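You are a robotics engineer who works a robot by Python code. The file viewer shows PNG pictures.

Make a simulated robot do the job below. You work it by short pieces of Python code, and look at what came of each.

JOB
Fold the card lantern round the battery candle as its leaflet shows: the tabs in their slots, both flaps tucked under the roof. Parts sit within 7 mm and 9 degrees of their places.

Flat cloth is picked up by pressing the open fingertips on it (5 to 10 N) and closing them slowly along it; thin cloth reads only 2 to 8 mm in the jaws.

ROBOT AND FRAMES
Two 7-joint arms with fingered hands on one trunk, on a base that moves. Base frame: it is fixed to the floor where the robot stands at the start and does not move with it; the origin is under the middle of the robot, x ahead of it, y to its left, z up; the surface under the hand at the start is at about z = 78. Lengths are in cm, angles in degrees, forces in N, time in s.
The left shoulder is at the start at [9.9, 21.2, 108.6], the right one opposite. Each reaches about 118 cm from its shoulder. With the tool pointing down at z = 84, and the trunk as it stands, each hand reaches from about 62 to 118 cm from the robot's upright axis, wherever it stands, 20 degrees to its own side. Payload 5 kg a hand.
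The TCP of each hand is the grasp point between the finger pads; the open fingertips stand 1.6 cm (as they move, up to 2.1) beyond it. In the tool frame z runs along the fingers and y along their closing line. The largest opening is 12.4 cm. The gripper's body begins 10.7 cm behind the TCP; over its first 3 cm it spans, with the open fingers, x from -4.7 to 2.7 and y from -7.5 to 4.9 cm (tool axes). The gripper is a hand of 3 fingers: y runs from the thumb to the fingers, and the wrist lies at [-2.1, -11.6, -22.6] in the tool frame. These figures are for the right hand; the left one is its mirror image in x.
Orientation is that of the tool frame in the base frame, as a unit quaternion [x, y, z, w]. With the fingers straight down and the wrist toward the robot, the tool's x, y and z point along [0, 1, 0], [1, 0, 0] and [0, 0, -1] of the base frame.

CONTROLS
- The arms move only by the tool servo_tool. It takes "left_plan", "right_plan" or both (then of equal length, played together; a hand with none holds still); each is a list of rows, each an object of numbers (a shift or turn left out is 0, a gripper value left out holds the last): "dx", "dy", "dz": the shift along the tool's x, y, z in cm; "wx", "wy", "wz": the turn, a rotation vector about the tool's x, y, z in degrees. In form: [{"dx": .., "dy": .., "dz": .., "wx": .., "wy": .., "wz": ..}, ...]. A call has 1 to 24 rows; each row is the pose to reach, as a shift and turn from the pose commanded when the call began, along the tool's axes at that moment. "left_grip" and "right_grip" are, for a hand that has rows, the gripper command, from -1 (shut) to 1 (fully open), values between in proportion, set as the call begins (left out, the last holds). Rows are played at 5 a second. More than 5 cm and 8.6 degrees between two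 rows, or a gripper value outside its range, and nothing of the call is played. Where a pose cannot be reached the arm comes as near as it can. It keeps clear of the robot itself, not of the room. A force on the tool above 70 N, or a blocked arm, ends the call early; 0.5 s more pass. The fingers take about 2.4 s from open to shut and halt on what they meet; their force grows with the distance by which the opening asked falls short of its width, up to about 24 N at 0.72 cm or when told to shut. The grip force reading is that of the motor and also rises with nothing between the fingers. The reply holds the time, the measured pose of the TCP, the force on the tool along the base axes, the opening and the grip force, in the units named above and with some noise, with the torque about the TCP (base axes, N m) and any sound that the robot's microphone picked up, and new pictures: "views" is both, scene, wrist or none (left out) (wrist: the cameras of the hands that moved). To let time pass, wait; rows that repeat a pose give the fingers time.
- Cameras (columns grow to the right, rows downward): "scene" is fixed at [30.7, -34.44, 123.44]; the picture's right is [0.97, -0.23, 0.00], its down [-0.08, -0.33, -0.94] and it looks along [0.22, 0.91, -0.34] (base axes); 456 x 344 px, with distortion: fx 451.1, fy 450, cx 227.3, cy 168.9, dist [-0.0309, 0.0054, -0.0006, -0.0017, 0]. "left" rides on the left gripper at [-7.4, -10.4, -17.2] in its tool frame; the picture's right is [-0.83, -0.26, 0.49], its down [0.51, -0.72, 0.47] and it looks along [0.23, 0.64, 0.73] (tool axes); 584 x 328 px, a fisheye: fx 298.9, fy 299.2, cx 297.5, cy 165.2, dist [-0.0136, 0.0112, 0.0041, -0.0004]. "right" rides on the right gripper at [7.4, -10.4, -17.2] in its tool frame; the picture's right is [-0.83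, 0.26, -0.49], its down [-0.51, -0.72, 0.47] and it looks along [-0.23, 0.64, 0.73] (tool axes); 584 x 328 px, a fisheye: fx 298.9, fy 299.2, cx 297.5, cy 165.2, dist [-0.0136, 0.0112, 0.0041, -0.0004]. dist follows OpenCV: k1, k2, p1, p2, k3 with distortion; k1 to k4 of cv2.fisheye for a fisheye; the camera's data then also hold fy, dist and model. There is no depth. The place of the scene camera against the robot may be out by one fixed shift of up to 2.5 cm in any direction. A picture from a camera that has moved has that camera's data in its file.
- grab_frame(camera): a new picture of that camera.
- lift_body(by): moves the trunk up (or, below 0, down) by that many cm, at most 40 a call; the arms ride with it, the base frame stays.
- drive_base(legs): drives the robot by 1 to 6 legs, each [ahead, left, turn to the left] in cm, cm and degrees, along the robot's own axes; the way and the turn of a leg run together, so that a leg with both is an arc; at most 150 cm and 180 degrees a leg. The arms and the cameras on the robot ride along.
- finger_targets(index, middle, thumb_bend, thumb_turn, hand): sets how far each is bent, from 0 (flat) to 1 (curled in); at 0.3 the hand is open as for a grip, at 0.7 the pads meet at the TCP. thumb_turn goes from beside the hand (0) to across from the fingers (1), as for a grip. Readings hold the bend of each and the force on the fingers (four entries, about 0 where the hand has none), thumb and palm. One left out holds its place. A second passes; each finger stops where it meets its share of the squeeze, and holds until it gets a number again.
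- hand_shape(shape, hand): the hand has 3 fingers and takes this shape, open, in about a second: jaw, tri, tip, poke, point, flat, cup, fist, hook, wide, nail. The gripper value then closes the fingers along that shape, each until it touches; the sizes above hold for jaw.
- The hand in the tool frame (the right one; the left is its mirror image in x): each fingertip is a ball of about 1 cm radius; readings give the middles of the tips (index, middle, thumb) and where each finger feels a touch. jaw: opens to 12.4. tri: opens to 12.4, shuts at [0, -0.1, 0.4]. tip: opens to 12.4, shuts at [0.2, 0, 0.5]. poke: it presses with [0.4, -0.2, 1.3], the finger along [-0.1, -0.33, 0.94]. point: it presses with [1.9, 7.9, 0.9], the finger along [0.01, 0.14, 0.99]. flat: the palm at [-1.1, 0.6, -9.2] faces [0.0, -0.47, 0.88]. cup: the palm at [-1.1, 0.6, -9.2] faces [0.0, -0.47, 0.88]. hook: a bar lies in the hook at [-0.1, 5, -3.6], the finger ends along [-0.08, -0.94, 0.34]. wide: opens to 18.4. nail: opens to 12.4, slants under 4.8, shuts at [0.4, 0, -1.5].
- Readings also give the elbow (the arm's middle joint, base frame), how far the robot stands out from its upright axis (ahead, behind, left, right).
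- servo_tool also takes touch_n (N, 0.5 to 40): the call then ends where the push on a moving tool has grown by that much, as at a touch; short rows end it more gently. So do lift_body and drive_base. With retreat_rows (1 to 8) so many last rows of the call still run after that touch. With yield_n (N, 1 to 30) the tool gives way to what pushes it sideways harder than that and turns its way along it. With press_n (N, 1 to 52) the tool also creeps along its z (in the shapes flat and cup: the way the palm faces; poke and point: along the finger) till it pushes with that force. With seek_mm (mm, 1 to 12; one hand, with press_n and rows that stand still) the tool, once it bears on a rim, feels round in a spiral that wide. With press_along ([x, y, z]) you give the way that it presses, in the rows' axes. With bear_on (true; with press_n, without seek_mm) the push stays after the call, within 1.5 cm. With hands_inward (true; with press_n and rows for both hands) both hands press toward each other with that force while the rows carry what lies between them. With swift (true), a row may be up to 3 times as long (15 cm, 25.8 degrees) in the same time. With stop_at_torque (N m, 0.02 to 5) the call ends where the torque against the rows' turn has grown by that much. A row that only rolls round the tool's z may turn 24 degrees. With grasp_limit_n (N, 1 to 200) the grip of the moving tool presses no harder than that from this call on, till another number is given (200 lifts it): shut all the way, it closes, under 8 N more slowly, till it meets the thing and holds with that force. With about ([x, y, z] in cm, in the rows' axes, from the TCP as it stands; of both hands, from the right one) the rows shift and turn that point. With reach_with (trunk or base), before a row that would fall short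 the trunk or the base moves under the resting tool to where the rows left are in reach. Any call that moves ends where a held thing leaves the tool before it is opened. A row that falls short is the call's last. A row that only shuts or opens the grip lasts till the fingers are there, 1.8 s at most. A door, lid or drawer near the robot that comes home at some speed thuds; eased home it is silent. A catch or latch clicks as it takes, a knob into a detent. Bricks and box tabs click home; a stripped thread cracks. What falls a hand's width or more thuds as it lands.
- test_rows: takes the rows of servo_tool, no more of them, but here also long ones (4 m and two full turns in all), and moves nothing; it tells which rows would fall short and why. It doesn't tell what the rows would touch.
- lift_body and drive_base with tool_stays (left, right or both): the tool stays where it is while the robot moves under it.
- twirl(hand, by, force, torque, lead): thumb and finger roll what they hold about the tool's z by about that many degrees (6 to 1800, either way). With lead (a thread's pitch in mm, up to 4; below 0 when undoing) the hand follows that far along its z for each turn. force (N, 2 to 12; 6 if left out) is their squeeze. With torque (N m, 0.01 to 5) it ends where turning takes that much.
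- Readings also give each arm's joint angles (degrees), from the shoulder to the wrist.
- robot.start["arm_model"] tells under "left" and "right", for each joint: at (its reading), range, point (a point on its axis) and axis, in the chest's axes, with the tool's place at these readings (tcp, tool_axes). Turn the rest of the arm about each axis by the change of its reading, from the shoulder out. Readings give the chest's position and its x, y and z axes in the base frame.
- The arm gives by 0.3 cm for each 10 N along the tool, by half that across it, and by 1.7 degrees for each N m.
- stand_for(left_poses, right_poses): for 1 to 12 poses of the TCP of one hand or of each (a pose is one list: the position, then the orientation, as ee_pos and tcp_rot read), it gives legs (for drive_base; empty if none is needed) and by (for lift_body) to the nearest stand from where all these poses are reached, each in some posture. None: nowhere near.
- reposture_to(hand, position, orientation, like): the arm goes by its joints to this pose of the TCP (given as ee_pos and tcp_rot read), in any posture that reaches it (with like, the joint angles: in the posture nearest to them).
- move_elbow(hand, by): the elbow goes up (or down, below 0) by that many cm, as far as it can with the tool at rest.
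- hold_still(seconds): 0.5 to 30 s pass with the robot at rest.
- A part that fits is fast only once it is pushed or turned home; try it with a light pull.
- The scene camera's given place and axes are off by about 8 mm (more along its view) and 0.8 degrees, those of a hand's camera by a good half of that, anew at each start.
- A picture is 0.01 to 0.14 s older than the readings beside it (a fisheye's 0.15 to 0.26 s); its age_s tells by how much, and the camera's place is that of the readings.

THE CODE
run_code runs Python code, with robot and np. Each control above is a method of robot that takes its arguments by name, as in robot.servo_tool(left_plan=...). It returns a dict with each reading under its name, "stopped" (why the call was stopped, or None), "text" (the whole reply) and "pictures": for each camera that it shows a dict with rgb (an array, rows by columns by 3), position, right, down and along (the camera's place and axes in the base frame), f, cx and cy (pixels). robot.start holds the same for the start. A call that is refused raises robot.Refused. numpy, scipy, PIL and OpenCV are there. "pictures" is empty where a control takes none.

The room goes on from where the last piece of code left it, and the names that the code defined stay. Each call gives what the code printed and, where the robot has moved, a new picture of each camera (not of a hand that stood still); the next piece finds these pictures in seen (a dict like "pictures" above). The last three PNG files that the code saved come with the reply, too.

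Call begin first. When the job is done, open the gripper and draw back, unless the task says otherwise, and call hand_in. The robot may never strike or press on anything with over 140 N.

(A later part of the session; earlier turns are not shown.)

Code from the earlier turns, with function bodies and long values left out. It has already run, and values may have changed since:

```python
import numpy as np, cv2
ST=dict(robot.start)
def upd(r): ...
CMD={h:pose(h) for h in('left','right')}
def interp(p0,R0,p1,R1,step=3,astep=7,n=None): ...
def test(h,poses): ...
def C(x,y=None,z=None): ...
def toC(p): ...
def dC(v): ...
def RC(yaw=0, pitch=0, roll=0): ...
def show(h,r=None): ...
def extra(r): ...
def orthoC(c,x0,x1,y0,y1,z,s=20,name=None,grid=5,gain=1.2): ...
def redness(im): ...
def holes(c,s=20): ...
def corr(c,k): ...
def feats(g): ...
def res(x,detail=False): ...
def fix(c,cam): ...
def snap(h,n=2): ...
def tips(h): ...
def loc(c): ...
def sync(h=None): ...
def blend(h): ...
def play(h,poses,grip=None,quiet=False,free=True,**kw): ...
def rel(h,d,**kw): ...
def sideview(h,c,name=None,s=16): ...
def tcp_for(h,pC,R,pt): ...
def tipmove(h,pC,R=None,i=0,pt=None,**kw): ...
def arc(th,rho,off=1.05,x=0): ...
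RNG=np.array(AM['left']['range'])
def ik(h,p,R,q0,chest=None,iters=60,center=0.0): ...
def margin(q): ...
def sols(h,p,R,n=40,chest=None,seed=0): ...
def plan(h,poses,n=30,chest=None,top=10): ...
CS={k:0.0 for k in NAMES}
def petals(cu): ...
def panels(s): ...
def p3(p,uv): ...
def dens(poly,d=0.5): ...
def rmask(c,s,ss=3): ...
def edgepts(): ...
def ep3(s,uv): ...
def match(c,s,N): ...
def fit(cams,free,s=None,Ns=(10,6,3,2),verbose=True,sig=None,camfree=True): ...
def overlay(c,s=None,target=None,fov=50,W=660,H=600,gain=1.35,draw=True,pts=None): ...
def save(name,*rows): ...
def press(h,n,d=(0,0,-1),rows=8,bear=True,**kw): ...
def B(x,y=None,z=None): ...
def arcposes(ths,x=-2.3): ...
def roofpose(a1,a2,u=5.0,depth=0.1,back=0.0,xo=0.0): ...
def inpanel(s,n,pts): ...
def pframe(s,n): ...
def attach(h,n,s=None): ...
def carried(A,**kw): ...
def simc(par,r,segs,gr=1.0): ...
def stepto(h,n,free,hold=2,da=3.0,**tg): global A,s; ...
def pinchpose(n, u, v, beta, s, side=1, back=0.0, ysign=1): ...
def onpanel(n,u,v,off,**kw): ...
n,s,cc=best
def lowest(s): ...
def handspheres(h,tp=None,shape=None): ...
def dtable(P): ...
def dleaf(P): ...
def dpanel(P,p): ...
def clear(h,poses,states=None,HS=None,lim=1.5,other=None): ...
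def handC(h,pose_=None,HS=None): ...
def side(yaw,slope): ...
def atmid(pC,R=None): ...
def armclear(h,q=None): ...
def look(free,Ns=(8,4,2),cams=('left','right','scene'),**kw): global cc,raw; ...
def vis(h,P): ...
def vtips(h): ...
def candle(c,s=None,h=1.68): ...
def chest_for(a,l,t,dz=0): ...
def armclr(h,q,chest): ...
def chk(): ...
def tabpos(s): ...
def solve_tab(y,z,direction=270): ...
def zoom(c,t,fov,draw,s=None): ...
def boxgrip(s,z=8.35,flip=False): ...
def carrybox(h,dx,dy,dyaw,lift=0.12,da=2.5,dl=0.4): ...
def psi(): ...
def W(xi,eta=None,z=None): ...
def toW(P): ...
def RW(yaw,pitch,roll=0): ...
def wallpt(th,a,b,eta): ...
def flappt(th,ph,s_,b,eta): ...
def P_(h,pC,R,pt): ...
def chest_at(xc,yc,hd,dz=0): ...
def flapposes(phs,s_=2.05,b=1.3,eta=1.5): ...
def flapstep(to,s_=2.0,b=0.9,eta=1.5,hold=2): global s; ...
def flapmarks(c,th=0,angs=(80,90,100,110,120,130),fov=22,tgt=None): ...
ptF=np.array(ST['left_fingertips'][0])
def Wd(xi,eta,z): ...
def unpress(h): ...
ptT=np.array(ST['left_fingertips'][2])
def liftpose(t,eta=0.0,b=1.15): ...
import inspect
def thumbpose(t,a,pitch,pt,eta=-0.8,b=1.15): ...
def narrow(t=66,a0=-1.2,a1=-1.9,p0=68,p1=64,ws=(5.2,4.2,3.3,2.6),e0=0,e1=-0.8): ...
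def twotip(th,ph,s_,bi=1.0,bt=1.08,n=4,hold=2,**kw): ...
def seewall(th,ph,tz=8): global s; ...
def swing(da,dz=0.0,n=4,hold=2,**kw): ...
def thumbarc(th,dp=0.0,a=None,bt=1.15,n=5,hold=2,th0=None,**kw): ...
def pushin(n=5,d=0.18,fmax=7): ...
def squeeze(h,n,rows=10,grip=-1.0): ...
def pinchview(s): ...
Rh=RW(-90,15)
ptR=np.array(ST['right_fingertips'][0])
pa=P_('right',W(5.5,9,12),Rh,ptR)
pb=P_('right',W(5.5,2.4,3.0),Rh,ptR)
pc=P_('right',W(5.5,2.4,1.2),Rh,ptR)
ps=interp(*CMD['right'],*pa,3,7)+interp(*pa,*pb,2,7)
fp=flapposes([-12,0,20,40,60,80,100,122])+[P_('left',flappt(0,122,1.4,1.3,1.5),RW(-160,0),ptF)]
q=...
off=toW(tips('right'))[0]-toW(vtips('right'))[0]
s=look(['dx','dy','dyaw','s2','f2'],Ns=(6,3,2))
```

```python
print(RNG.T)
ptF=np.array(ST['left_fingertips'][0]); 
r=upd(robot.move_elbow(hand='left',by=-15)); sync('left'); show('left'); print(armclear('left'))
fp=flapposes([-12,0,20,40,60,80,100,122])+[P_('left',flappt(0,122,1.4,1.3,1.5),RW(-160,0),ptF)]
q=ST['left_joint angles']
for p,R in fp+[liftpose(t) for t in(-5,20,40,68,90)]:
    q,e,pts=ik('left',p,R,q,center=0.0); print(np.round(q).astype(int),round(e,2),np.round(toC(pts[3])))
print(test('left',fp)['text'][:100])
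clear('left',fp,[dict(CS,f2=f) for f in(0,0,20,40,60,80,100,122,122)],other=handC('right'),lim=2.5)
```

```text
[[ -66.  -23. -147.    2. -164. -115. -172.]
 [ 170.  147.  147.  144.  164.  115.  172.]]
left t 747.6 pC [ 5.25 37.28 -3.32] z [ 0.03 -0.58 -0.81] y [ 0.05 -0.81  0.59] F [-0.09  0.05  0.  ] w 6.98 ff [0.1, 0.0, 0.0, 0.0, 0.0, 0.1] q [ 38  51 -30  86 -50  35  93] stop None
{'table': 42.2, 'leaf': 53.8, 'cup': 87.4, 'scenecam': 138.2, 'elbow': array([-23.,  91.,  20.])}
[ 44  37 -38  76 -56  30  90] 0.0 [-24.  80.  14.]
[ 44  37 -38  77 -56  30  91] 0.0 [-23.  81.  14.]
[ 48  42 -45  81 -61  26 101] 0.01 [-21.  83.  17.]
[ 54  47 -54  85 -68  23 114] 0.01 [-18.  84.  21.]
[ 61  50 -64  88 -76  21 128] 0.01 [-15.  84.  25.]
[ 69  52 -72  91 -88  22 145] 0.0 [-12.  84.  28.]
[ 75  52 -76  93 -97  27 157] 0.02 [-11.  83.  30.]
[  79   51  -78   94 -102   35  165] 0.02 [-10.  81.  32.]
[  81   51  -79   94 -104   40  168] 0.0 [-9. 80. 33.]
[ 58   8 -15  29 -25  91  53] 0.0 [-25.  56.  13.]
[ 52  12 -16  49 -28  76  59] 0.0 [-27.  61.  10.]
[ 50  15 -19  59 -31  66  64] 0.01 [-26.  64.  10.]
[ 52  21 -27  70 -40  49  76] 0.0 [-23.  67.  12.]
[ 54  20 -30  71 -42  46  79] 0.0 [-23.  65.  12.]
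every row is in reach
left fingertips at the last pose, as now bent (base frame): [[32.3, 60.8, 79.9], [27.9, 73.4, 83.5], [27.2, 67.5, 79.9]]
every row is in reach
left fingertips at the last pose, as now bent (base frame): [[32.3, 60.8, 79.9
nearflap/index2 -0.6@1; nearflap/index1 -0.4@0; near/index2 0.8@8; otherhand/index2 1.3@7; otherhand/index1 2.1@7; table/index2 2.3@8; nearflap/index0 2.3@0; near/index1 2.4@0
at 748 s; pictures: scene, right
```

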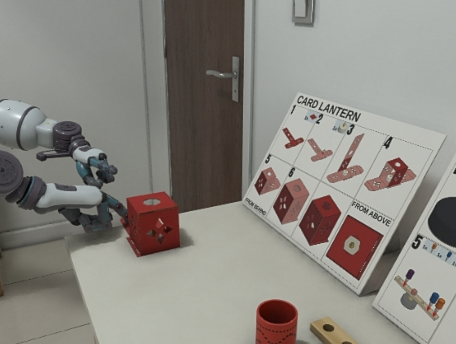

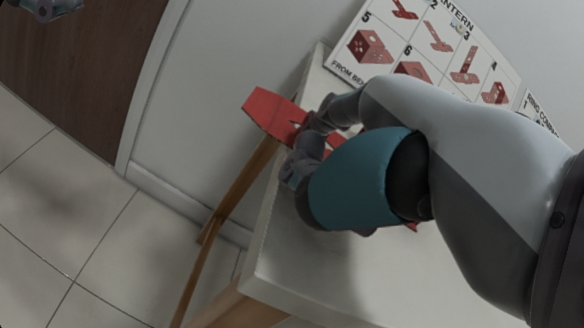

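```python
R0=RW(-160,36)
pa=P_('left',W(16,1.5,-2.4),R0,ptF); pb=P_('left',W(10.5,1.5,-2.2),R0,ptF)
ps=interp(*CMD['left'],*pa,2.5,7)+interp(*pa,*pb,1.2,7)
clear('left',ps,other=handC('right'),lim=2.5)
play('left',ps+[ps[-1]])
s=look(['dx','dy','dyaw','s2','f2'],Ns=(6,3,2)); print(toW(vtips('left'))[0],toW(tips('left'))[0])
save('a.png',[overlay(cc[0],s,target=W(8,0,1),fov=45,pts=vtips('left')),overlay(cc[1],s,target=W(9,0,1),fov=35,pts=vtips('left'))])
```

```text
nearflap/index2 -0.1@9; nearflap/index1 -0.1@9; near/index2 1.8@9; nearflap/index0 2.3@9; near/index1 2.5@9
   >> right_touch: [[1.88, 7.48, 0.58], -, -]
left t 750.8 pC [  0.86  24.   -12.06] z [ 0.03 -0.59 -0.81] y [ 0.04 -0.81  0.59] F [ 0.87 -0.49 -0.7 ] w 6.98 ff [0.1, 0.1, 0.0, 0.0, 0.0, 0.0] q [ 44  36 -38  76 -56  30  89] stop None
fit dx=-2.97(0.07) dy=1.74(0.08) dyaw=-106.69(0.23) s2=0.33(0.47) f2=-1.93(1.94) n [60, 41, 181]
[10.32  1.75 -2.1 ] [10.21  1.73 -2.25]
at 751 s; pictures: scene, right, left, a.png
```

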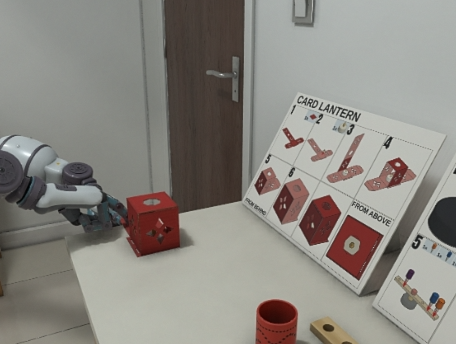

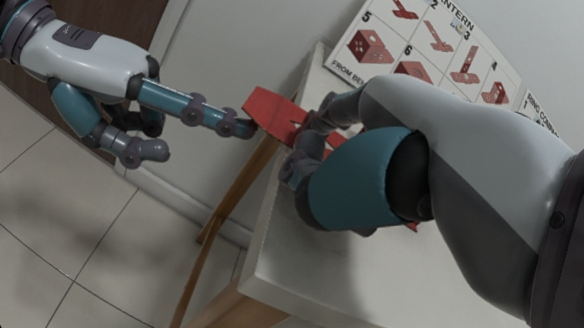

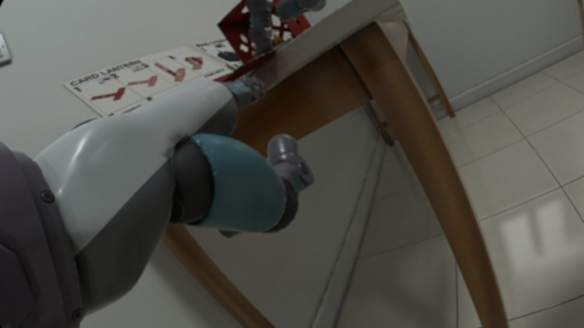

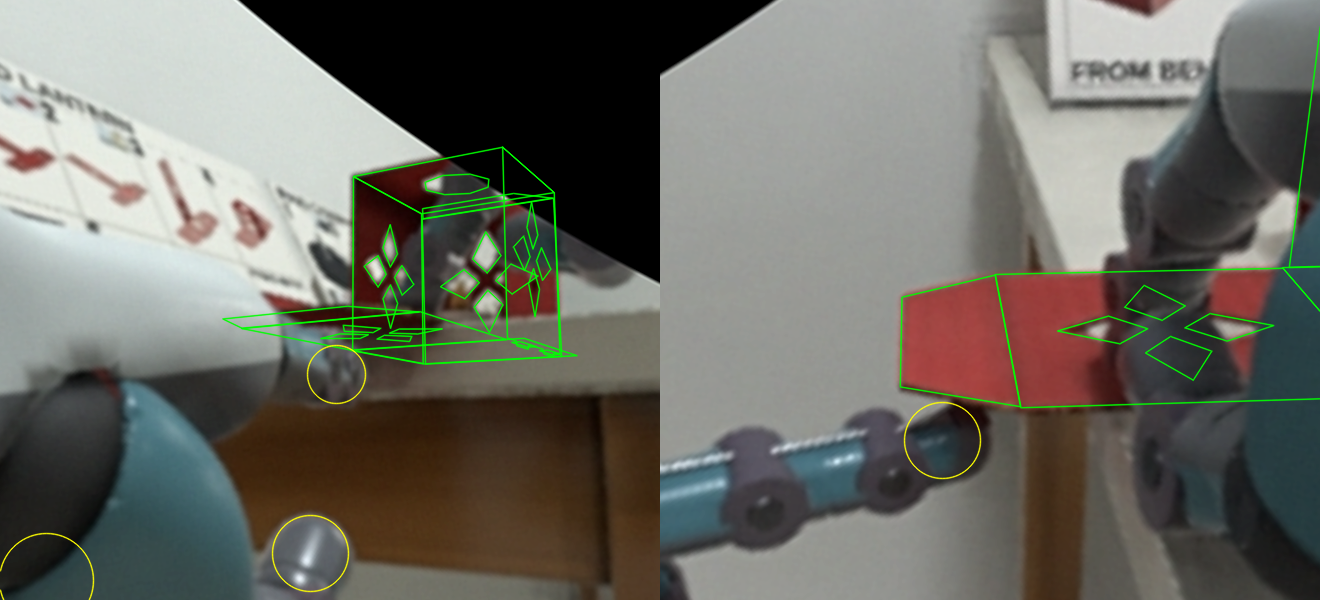

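```python
ps=interp(*CMD['left'],*flapposes([-10])[0],0.3,5)+flapposes(np.arange(-5,61,5))
play('left',ps+[ps[-1]]*2,free=False)
s=look(['dx','dy','dyaw','s2','f2'],Ns=(10,6,3,2),f2=58); print(toW(vtips('left'))[0],toW(tips('left'))[0],ST['left_fingertips'][0],ST['right_finger forces'])
save('a.png',[overlay(cc[1],s,target=W(9,0,1),fov=30,pts=vtips('left')),flapmarks(cc[1],angs=(40,50,60,70,80,90))])
```

```text
>> left_touch: [[-1.99, 11.61, -3.15], -, -] | right_touch: [[1.95, 7.59, 0.65], -, -]
left t 755.7 pC [ 1.09 26.8  -6.45] z [ 0.02 -0.37 -0.93] y [ 0.05 -0.93  0.37] F [1.65 0.91 0.3 ] w 6.11 ff [1.3, 0.1, 0.0, 0.1, 0.0, 0.0] q [ 60  50 -62  88 -78  21 129] stop None
fit dx=-2.94(0.07) dy=1.74(0.08) dyaw=-107.18(0.24) s2=-0.07(0.36) f2=20.41(1.86) n [108, 42, 178]
[11.25  1.88 -0.17] [11.19  1.83 -0.23] [-1.71, 11.21, -2.18] [10.1, 0.0, 0.0, 0.1, 0.0, 0.0]
at 756 s; pictures: scene, right, left, a.png
```

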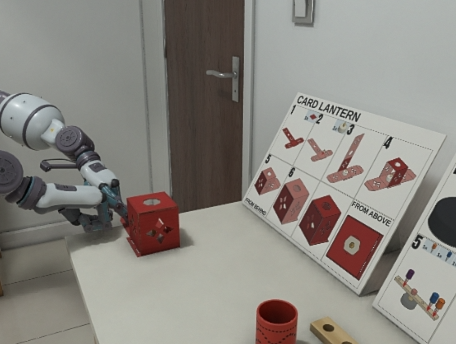

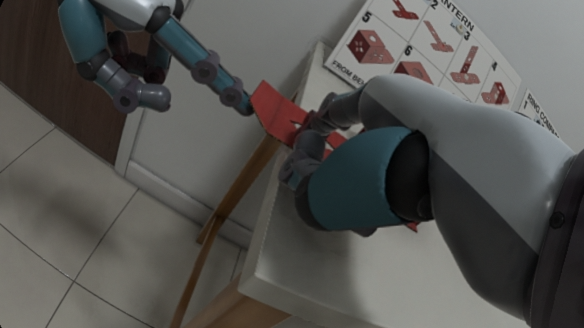

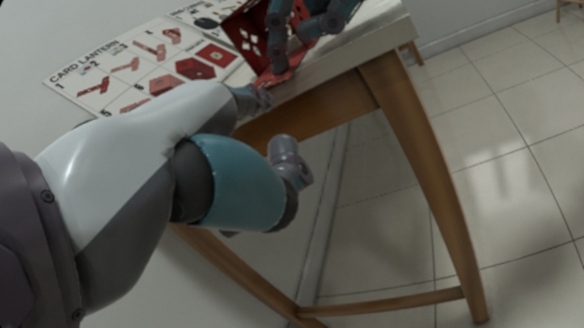

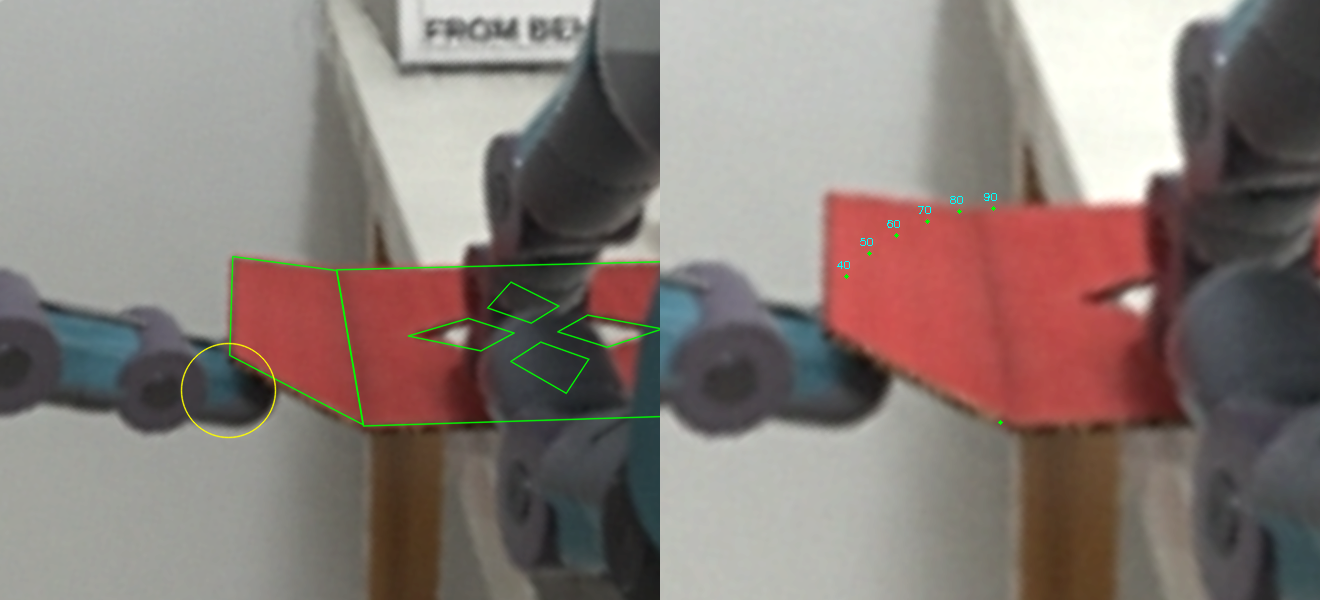

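```python
CS.update(s); CS['s2']=0
flapstep(45); CS['s2']=0
flapstep(68); CS['s2']=0
save('a.png',[overlay(cc[1],s,target=W(9,0,1),fov=30,pts=vtips('left')),flapmarks(cc[1],angs=(40,50,60,70,80,90))])
```

```text
>> left_touch: [[-2.09, 11.42, -2.62], -, -] | right_touch: [[1.95, 7.63, 0.71], -, -]
left t 757.9 pC [ 1.17 25.76 -5.99] z [ 0.02 -0.44 -0.9 ] y [ 0.04 -0.9   0.44] F [ 0.25  1.47 -0.8 ] w 5.85 ff [1.4, 0.0, 0.1, 0.1, 0.0, 0.0] q [ 57  48 -57  87 -72  22 120] stop None
fit dx=-3.02(0.07) dy=1.72(0.08) dyaw=-107.81(0.22) s2=-0.39(0.26) f2=39.31(1.90) n [107, 42, 180]
[11.1   1.61  0.53] [-1.41, 10.82, -1.87]
   >> left_touch: [[-1.99, 11.4, -1.13], -, -] | right_touch: [[1.91, 7.5, 0.7], -, -]
left t 760.2 pC [ 1.04 25.67 -3.75] z [ 0.02 -0.34 -0.94] y [ 0.03 -0.94  0.34] F [-0.02  1.61 -3.2 ] w 5.44 ff [2.7, 0.1, 0.1, 0.1, 0.1, 0.1] q [ 65  51 -66  90 -84  23 138] stop None
fit dx=-3.06(0.07) dy=1.63(0.08) dyaw=-107.80(0.19) s2=-0.40(0.28) f2=60.27(1.50) n [128, 40, 178]
[10.84  1.64  1.44] [-1.36, 10.34, -1.59]
at 760 s; pictures: scene, right, left, a.png
```

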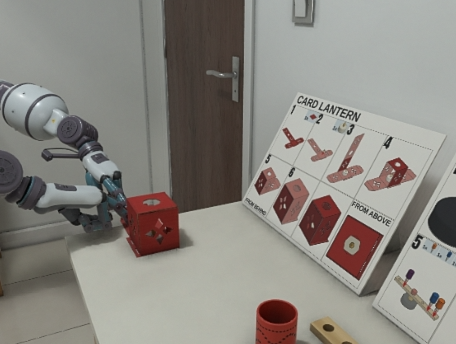

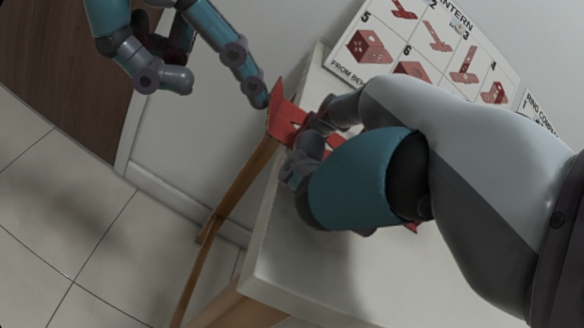

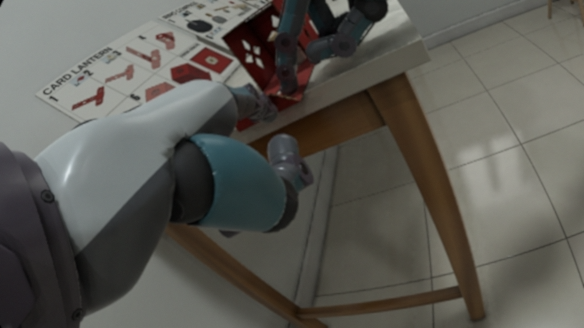

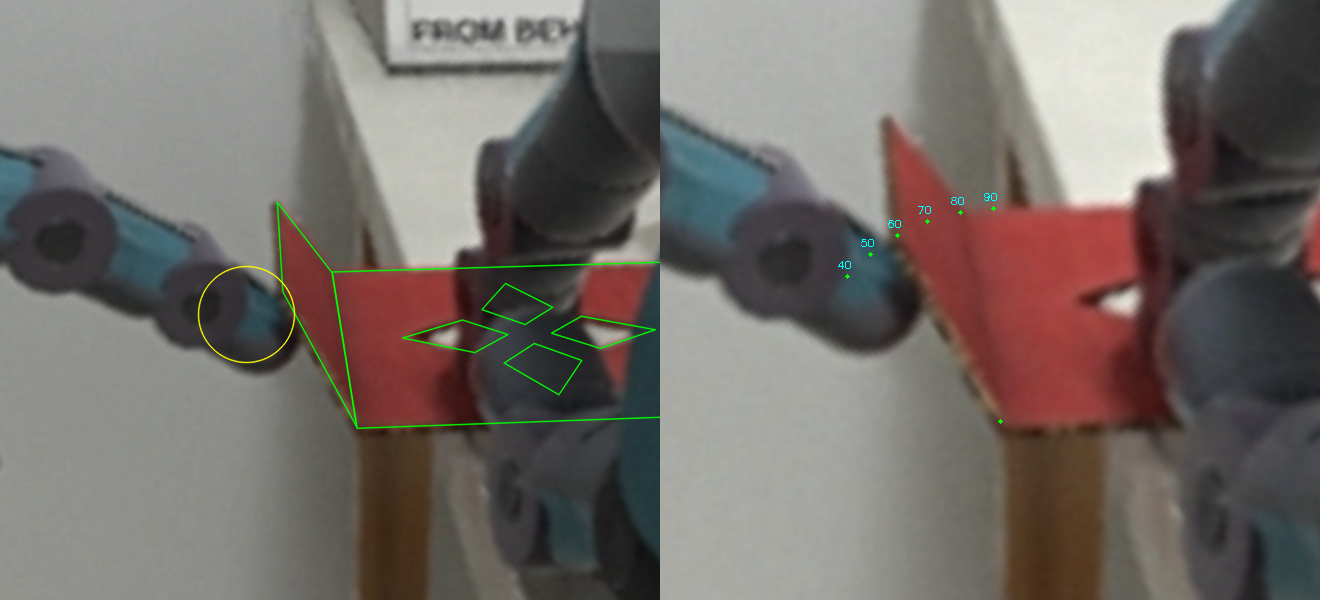

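```python
flapstep(78,s_=1.7,b=1.05); CS['s2']=0
im1=flapmarks(cc[1],angs=(60,70,80,90,100,110,120))
flapstep(92,s_=1.6,b=1.05); CS['s2']=0
save('a.png',[im1,flapmarks(cc[1],angs=(60,70,80,90,100,110,120))])
```

```text
>> left_touch: [[-1.96, 11.8, -1.67], -, -] | right_touch: [[1.95, 7.54, 0.68], -, -]
left t 761.9 pC [ 0.74 25.27 -2.99] z [ 0.01 -0.29 -0.96] y [ 0.04 -0.96  0.29] F [0.22 1.02 0.4 ] w 5.76 ff [1.3, 0.1, 0.1, 0.0, 0.0, 0.0] q [ 68  51 -68  91 -90  25 146] stop None
fit dx=-3.05(0.07) dy=1.70(0.08) dyaw=-107.65(0.17) s2=-0.90(0.29) f2=98.47(0.89) n [145, 56, 180]
[9.68 1.54 2.19] [-1.41, 10.9, -2.12]
   >> left_touch: [[-1.82, 12.61, -2.75], -, -] | right_touch: [[1.85, 7.47, 0.74], -, -]
left t 764.0 pC [ 0.69 25.62 -2.83] z [ 0.01 -0.23 -0.97] y [ 0.04 -0.97  0.23] F [-0.1   1.66  0.2 ] w 6.73 ff [0.6, 0.1, 0.0, 0.1, 0.0, 0.0] q [ 70  51 -70  92 -96  28 153] stop None
fit dx=-3.05(0.07) dy=1.65(0.08) dyaw=-107.88(0.18) s2=-1.01(0.30) f2=135.56(2.09) n [135, 46, 185]
[9.05 1.59 3.04] [-1.55, 11.86, -3.14]
at 764 s; pictures: scene, right, left, a.png
```

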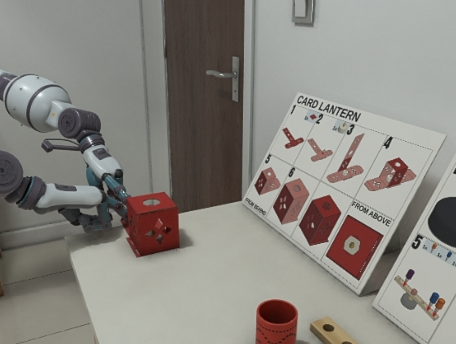

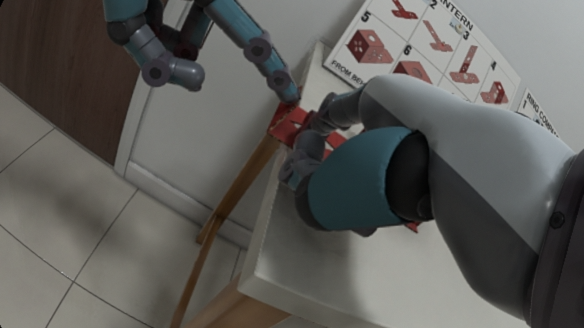

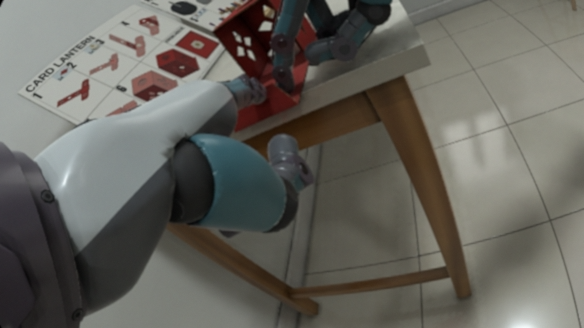

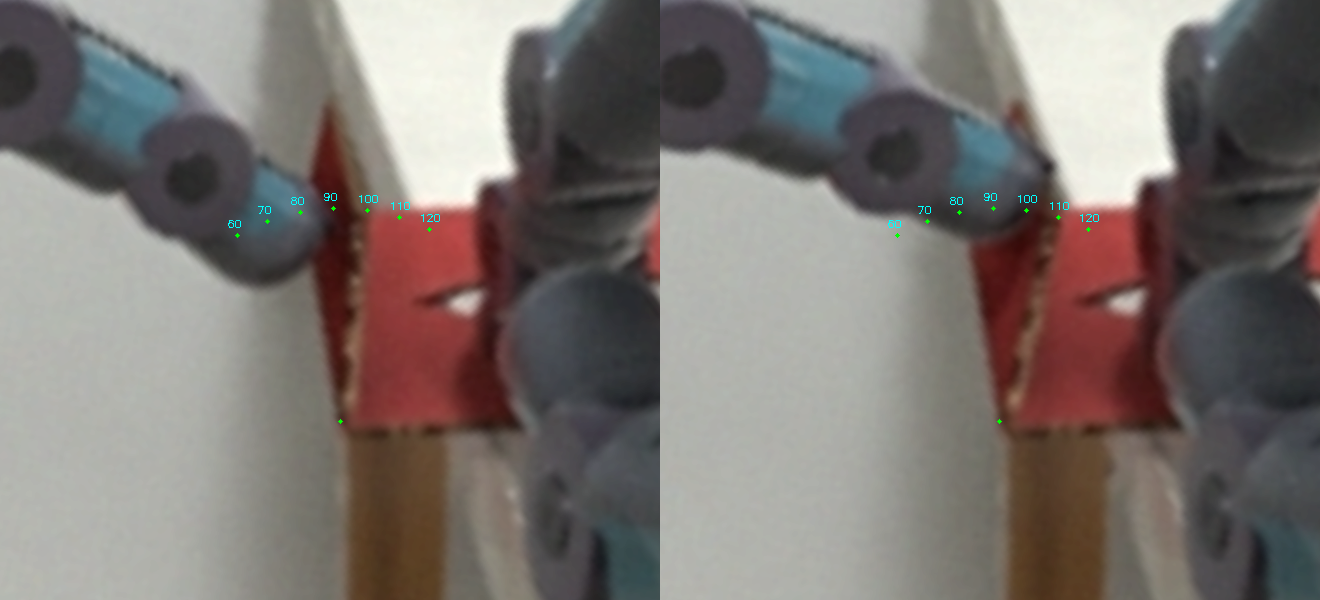

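```python
CS['f2']=105
rel('left',W(2.2,0,-0.2)-W(0,0,0),step=0.4,hold=3,quiet=True,free=False)
print(ST['left_fingertips'][0],ST['left_finger forces']); ptF=np.array(ST['left_fingertips'][0])
s=look(['dx','dy','dyaw','f2'],Ns=(6,3,2),f2=75,s2=0); im1=flapmarks(cc[1],angs=(60,70,80,90,100,110,120))
print(toW(vtips('left'))[0],toW(tips('left'))[0])
pa=P_('left',flappt(0,75,1.6,1.7,1.5),RW(-160,5),ptF)
print(test('left',[pa,P_('left',flappt(0,120,1.5,1.3,1.5),RW(-160,2),ptF)])['text'][:100])
ps=[P_('left',flappt(0,75,1.6,1.7,1.5)*t+toC(CMD['left'][0]+CMD['left'][1].apply(ptF))*(1-t),RW(-160,13+(5-13)*t),ptF) for t in np.arange(1,7)/6]
play('left',ps+[ps[-1]],free=False)
s=look(['dx','dy','dyaw','f2'],Ns=(6,3,2),f2=75,s2=0); CS.update(s); print(toW(vtips('left'))[0],toW(tips('left'))[0])
save('a.png',[im1,flapmarks(cc[1],angs=(60,70,80,90,100,110,120))])
```

```text
[-1.71, 12.13, -3.26] [0.0, 0.1, 0.0, 0.1, 0.1, 0.0]
fit dx=-3.04(0.07) dy=1.75(0.08) dyaw=-107.47(0.17) f2=72.61(1.15) n [137, 35, 176]
[11.03  1.59  3.  ] [11.04  1.67  2.92]
every row is in reach
left fingertips at the last pose, as now bent (base frame): [[32.5, 61.0, 80.1], [28.4, 73.7, 83.2], [27.7, 67.8, 79.8]]
every row is in reach
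left fingertips at the last pose, as now bent (base frame): [[32.5, 61.0, 80.1
   >> right_touch: [[1.86, 7.57, 0.72], -, -]
left t 768.0 pC [ 1.33 28.36 -3.09] z [-0.   -0.09 -1.  ] y [ 0.03 -1.    0.09] F [0.7  0.64 0.5 ] w 6.65 ff [0.1, 0.1, 0.1, 0.1, 0.1, 0.0] q [  73   52  -72   92 -100   36  158] stop None
fit dx=-3.05(0.07) dy=1.72(0.08) dyaw=-107.60(0.19) f2=72.96(1.22) n [88, 36, 176]
[11.08  1.51  1.05] [11.12  1.51  0.96]
at 768 s; pictures: scene, left, a.png
```

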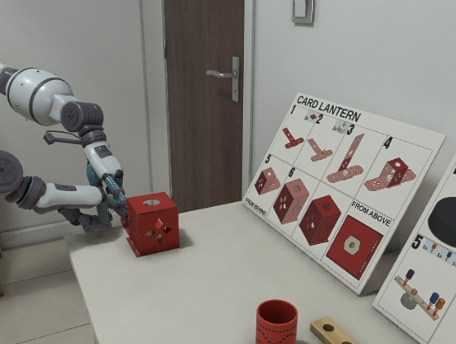

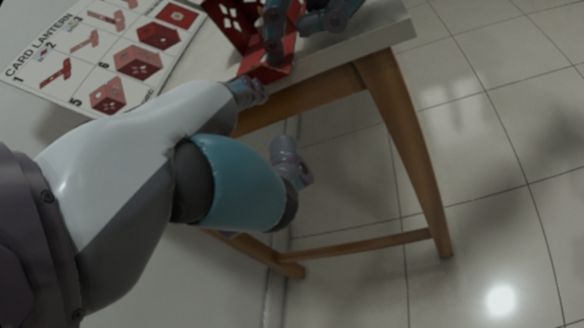

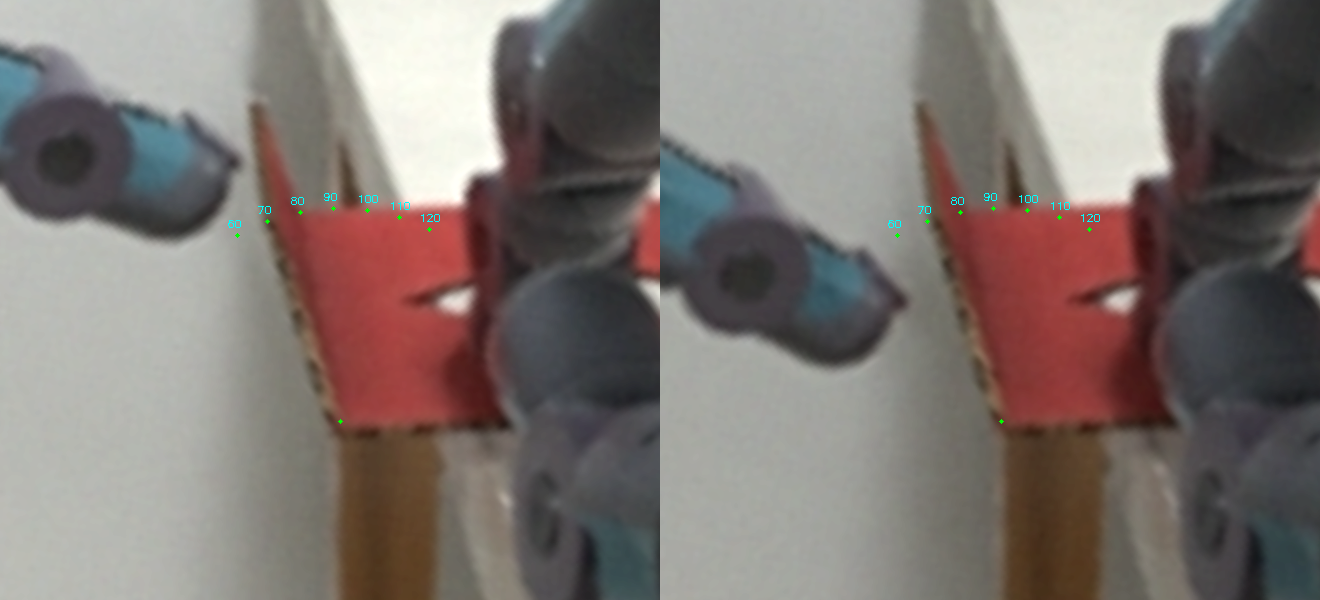

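```python
def fpush(fs,s_=1.55,b=1.3,hold=2):
    ps=[P_('left',flappt(0,f,s_,b,1.5),RW(-160,np.interp(f,[75,120],[5,2])),ptF) for f in fs]
    play('left',ps+[ps[-1]]*hold,free=False)
    s=look(['dx','dy','dyaw'],Ns=(4,2),f2=fs[-1],s2=0); CS.update({k:s[k] for k in('dx','dy','dyaw')})
    print(toW(vtips('left'))[0],ST['left_fingertips'][0],'target',toW(flappt(0,fs[-1],s_,b,1.5)))
    return flapmarks(cc[1],angs=(80,90,100,110,120,130))
im1=fpush(np.arange(76,109,4.0))
save('a.png',[im1,overlay(cc[0],dict(CS,f2=108),target=W(8,0,1.5),fov=25,draw=False)])
```

```text
>> left_touch: [[-2.13, 12.72, -2.71], -, -] | right_touch: [[1.85, 7.49, 0.56], -, -]
left t 770.8 pC [ 0.94 27.22 -1.85] z [ 0.01 -0.05 -1.  ] y [ 0.04 -1.    0.05] F [ 1.27 -0.59  0.3 ] w 6.44 ff [0.6, 0.0, 0.2, 0.1, 0.0, 0.0] q [  76   51  -73   93 -103   39  163] stop None
fit dx=-3.03(0.07) dy=1.75(0.08) dyaw=-107.52(0.18) n [101, 50, 181]
[9.9  1.29 1.47] [-1.4, 11.65, -2.58] target [9.48 1.5  1.96]
at 771 s; pictures: scene, right, left, a.png
```

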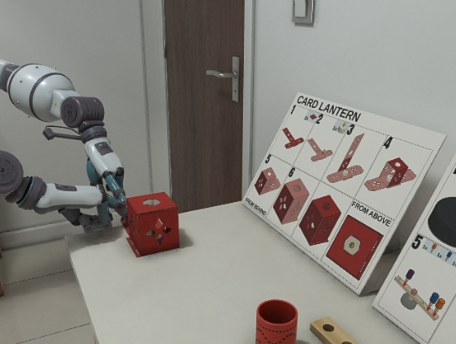

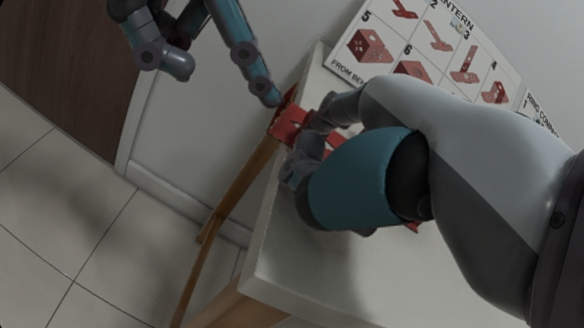

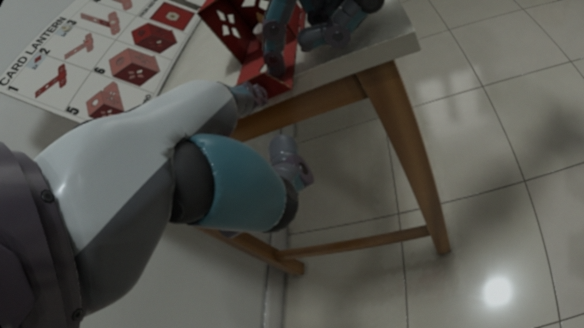

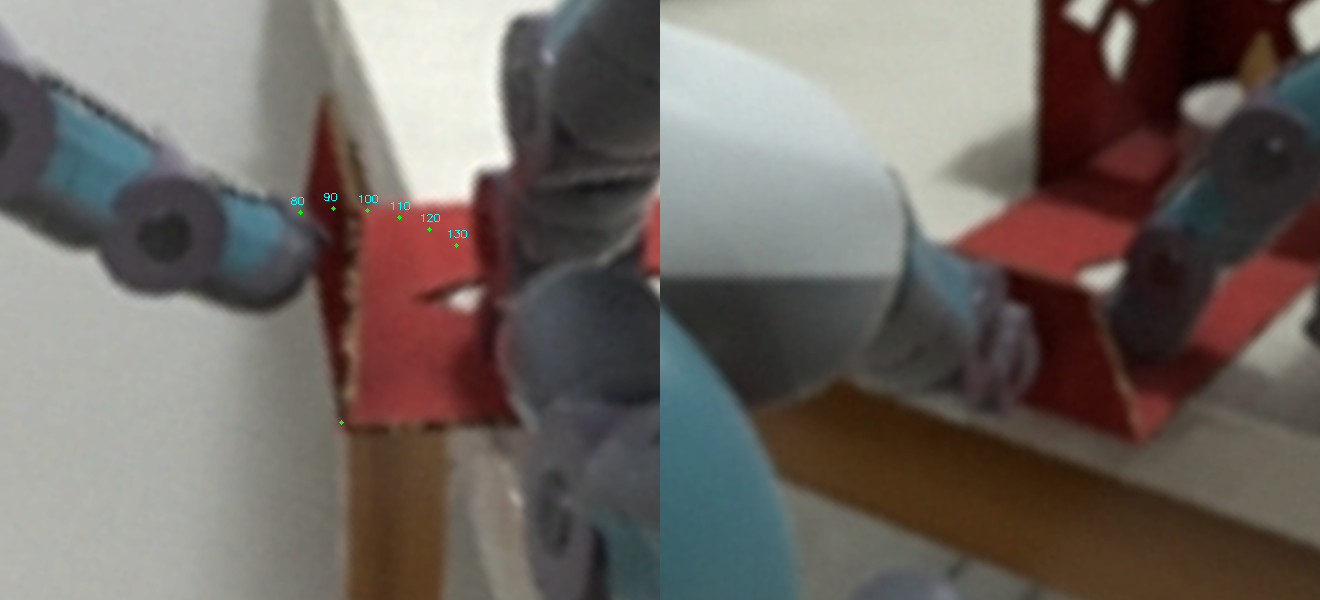

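```python
def fnudge(dxi,dz=0.0,hold=2):
    rel('left',W(dxi,0,dz)-W(0,0,0),step=0.12,hold=hold,quiet=True,free=False)
    s=look(['dx','dy','dyaw'],Ns=(4,2),f2=110,s2=0); CS.update({k:s[k] for k in('dx','dy','dyaw')})
    print(toW(vtips('left'))[0],ST['left_fingertips'][0],ST['left_finger forces'][0])
    return flapmarks(cc[1],angs=(80,90,100,110,120,130))
im1=fnudge(-0.5,-0.05)
save('a.png',[im1,overlay(cc[0],dict(CS,f2=108),target=W(8,0,1.5),fov=25,draw=False)])
```

```text
fit dx=-3.02(0.07) dy=1.76(0.08) dyaw=-107.44(0.17) n [102, 59, 181]
[9.52 1.66 1.32] [-1.61, 11.48, -2.45] 2.0
at 772 s; pictures: scene, right, left, a.png
```

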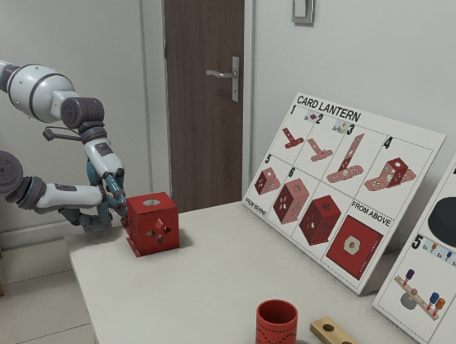

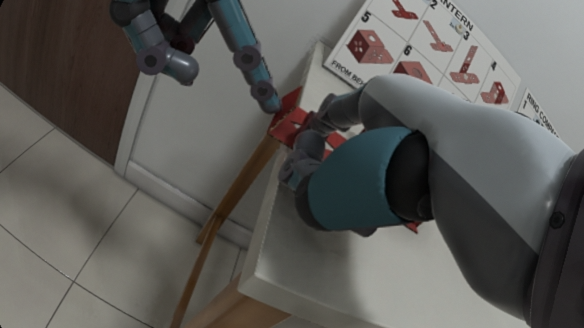

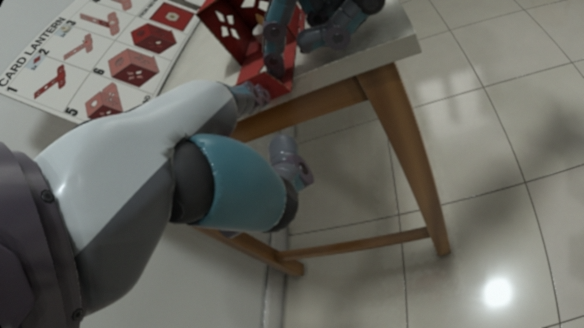

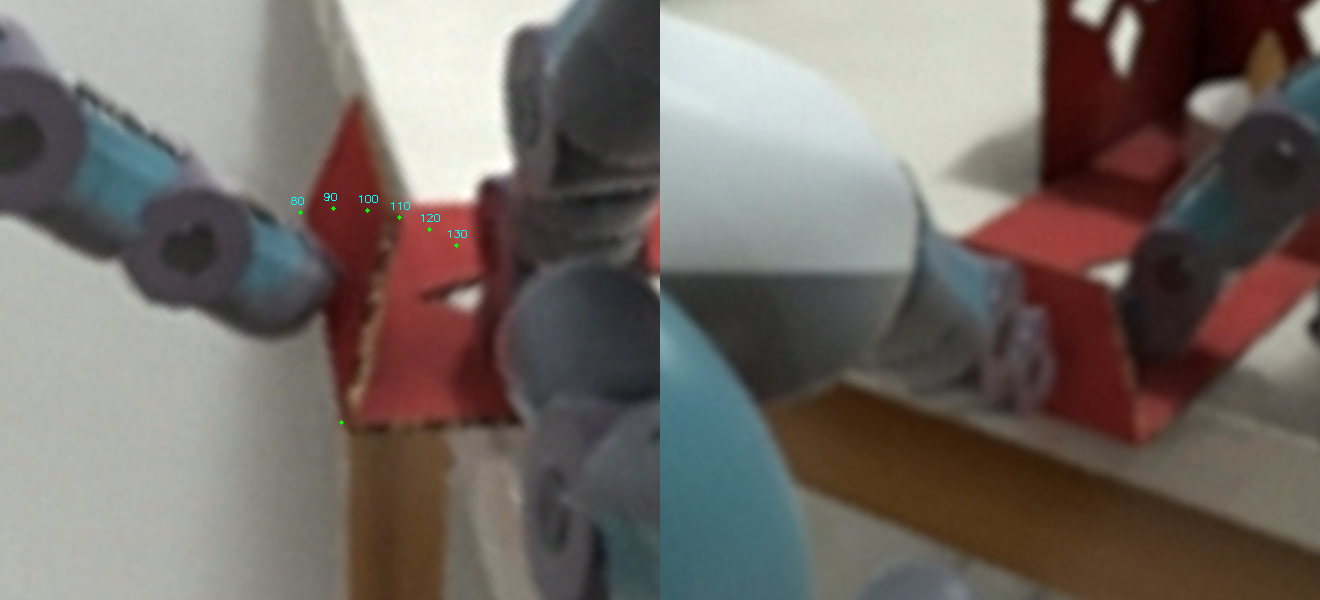

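```python
im1=fnudge(-0.3,0.08)
save('a.png',[im1,overlay(cc[0],dict(CS,f2=108),target=W(8,0,1.5),fov=25,draw=False)])
```

```text
fit dx=-3.06(0.07) dy=1.69(0.08) dyaw=-107.65(0.18) n [104, 31, 181]
[9.38 1.86 1.23] [-1.61, 11.48, -2.45] 1.7
at 774 s; pictures: scene, left, a.png
```

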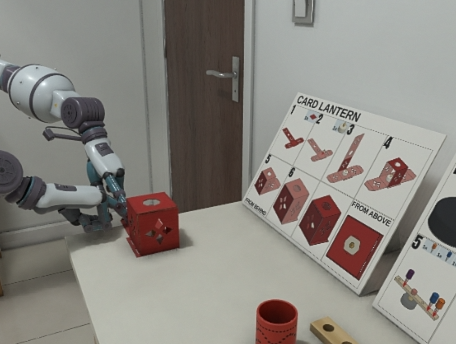

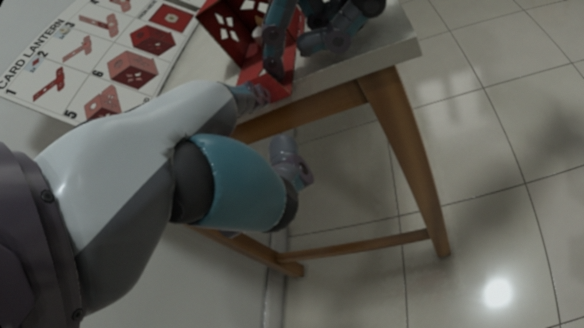

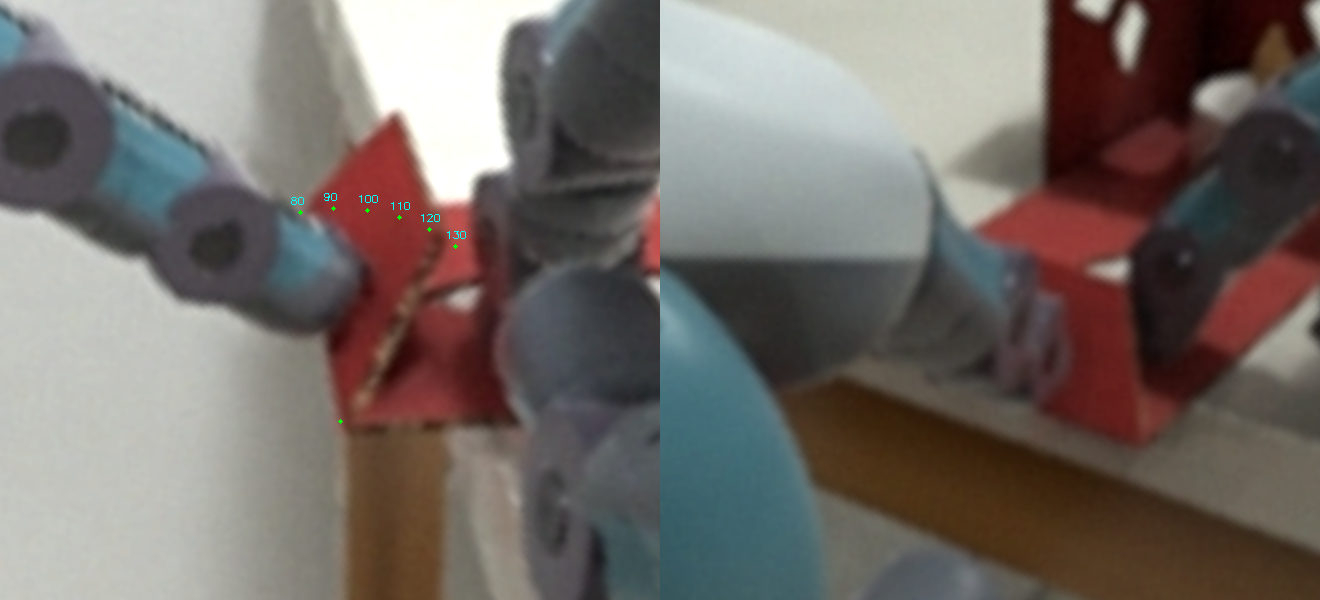

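```python
upd(robot.hold_still(seconds=2.0))
rel('left',W(2.5,0,0.3)-W(0,0,0),step=0.4,hold=3,quiet=True,free=False)
rel('left',W(3,0,3)-W(0,0,0),step=1,hold=3,quiet=True)
s=look(['dx','dy','dyaw','f2'],Ns=(6,3,2),f2=90,s2=0); CS.update(s)
save('a.png',[flapmarks(cc[1],angs=(70,80,90,100,110)),overlay(cc[0],s,target=W(6,0,2.5),fov=35)])
```

```text
fit dx=-3.03(0.07) dy=1.77(0.07) dyaw=-107.68(0.17) f2=90.71(0.83) n [135, 57, 181]
at 780 s; pictures: scene, right, left, a.png
```

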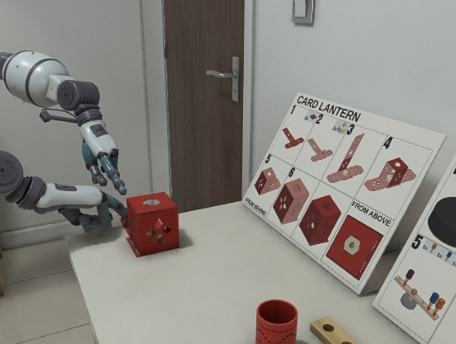

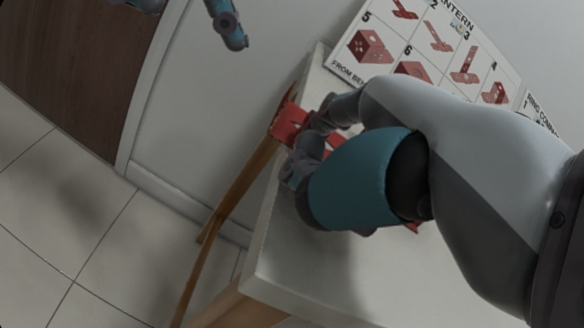

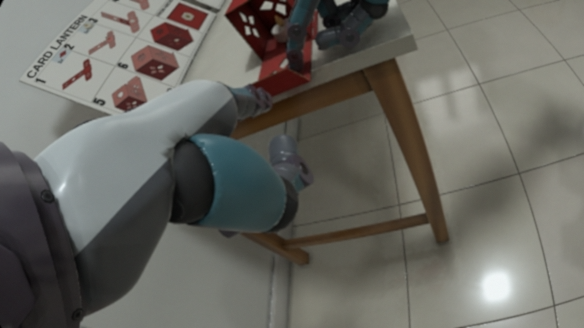

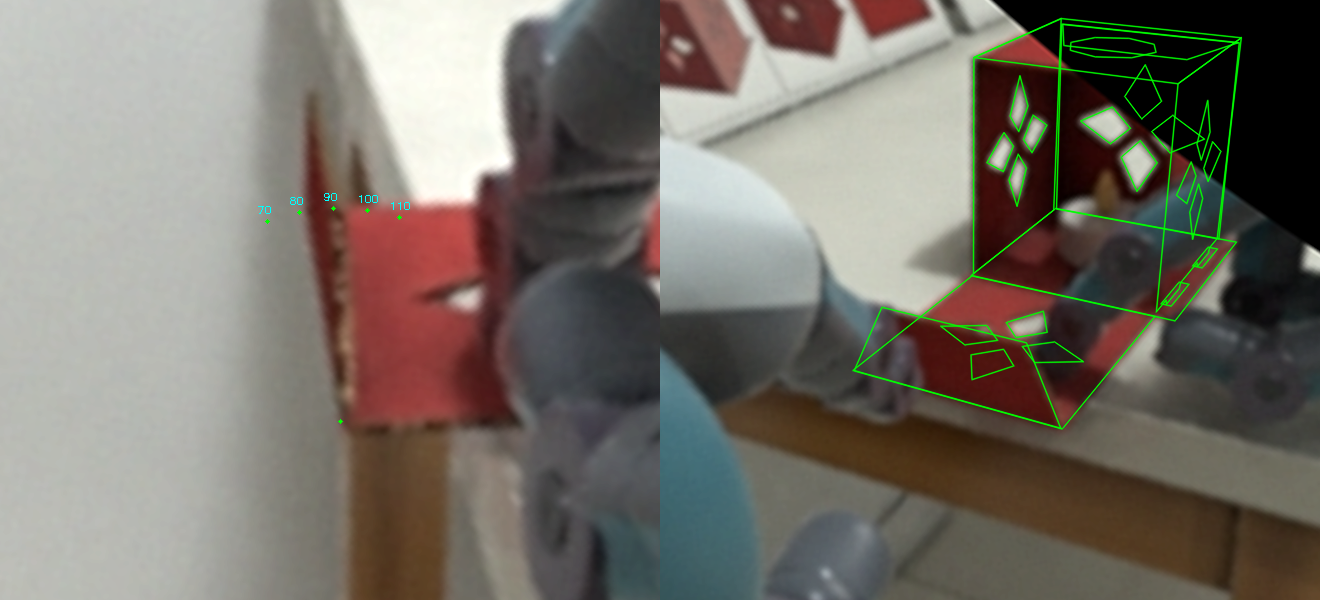

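```python
unpress('right')
rel('right',W(0,1,3.5)-W(0,0,0),step=0.8,hold=1,quiet=True)
ptR=np.array(ST['right_fingertips'][0])
pa=P_('right',W(4.5,5,13),Rh,ptR); pb=P_('right',W(-3.6,2.8,12),Rh,ptR)
ps=interp(*CMD['right'],*pa,2,7)+interp(*pa,*pb,2,7)
clear('right',ps,other=handC('left'),lim=2.5)
play('right',ps+[ps[-1]])
s=look(['dx','dy','dyaw','f2','s2','s1'],Ns=(6,3,2)); CS.update(s); CS['s2']=0; print(toW(vtips('right'))[0])
save('a.png',[overlay(cc[0],s,target=W(-3,0,4),fov=25,draw=False),cv2.resize(candle(cc[0],s),(660,600))],[overlay(cc[1],s,target=W(2,0,4),fov=45,pts=vtips('right')),overlay(cc[2],s,target=W(-3,0,4),fov=16)])
```

```text
roof/index2 1.8@8; front/index2 2.1@8
right t 788.1 pC [-13.09   3.65   9.9 ] z [ 0.24 -0.07 -0.97] y [ 0.93 -0.28  0.25] F [-0.22  0.01  0.2 ] w 11.92 ff [0.0, 0.0, 0.0, 0.1, 0.0, 0.0] q [ 55  34 -41 111  22 -64  32] stop None
fit dx=-3.07(0.07) dy=1.71(0.08) dyaw=-107.36(0.16) f2=90.37(0.87) s2=-0.64(0.28) s1=91.91(0.82) n [147, 155, 184]
[-3.53  2.67 11.77]
at 788 s; pictures: scene, right, left, a.png
```

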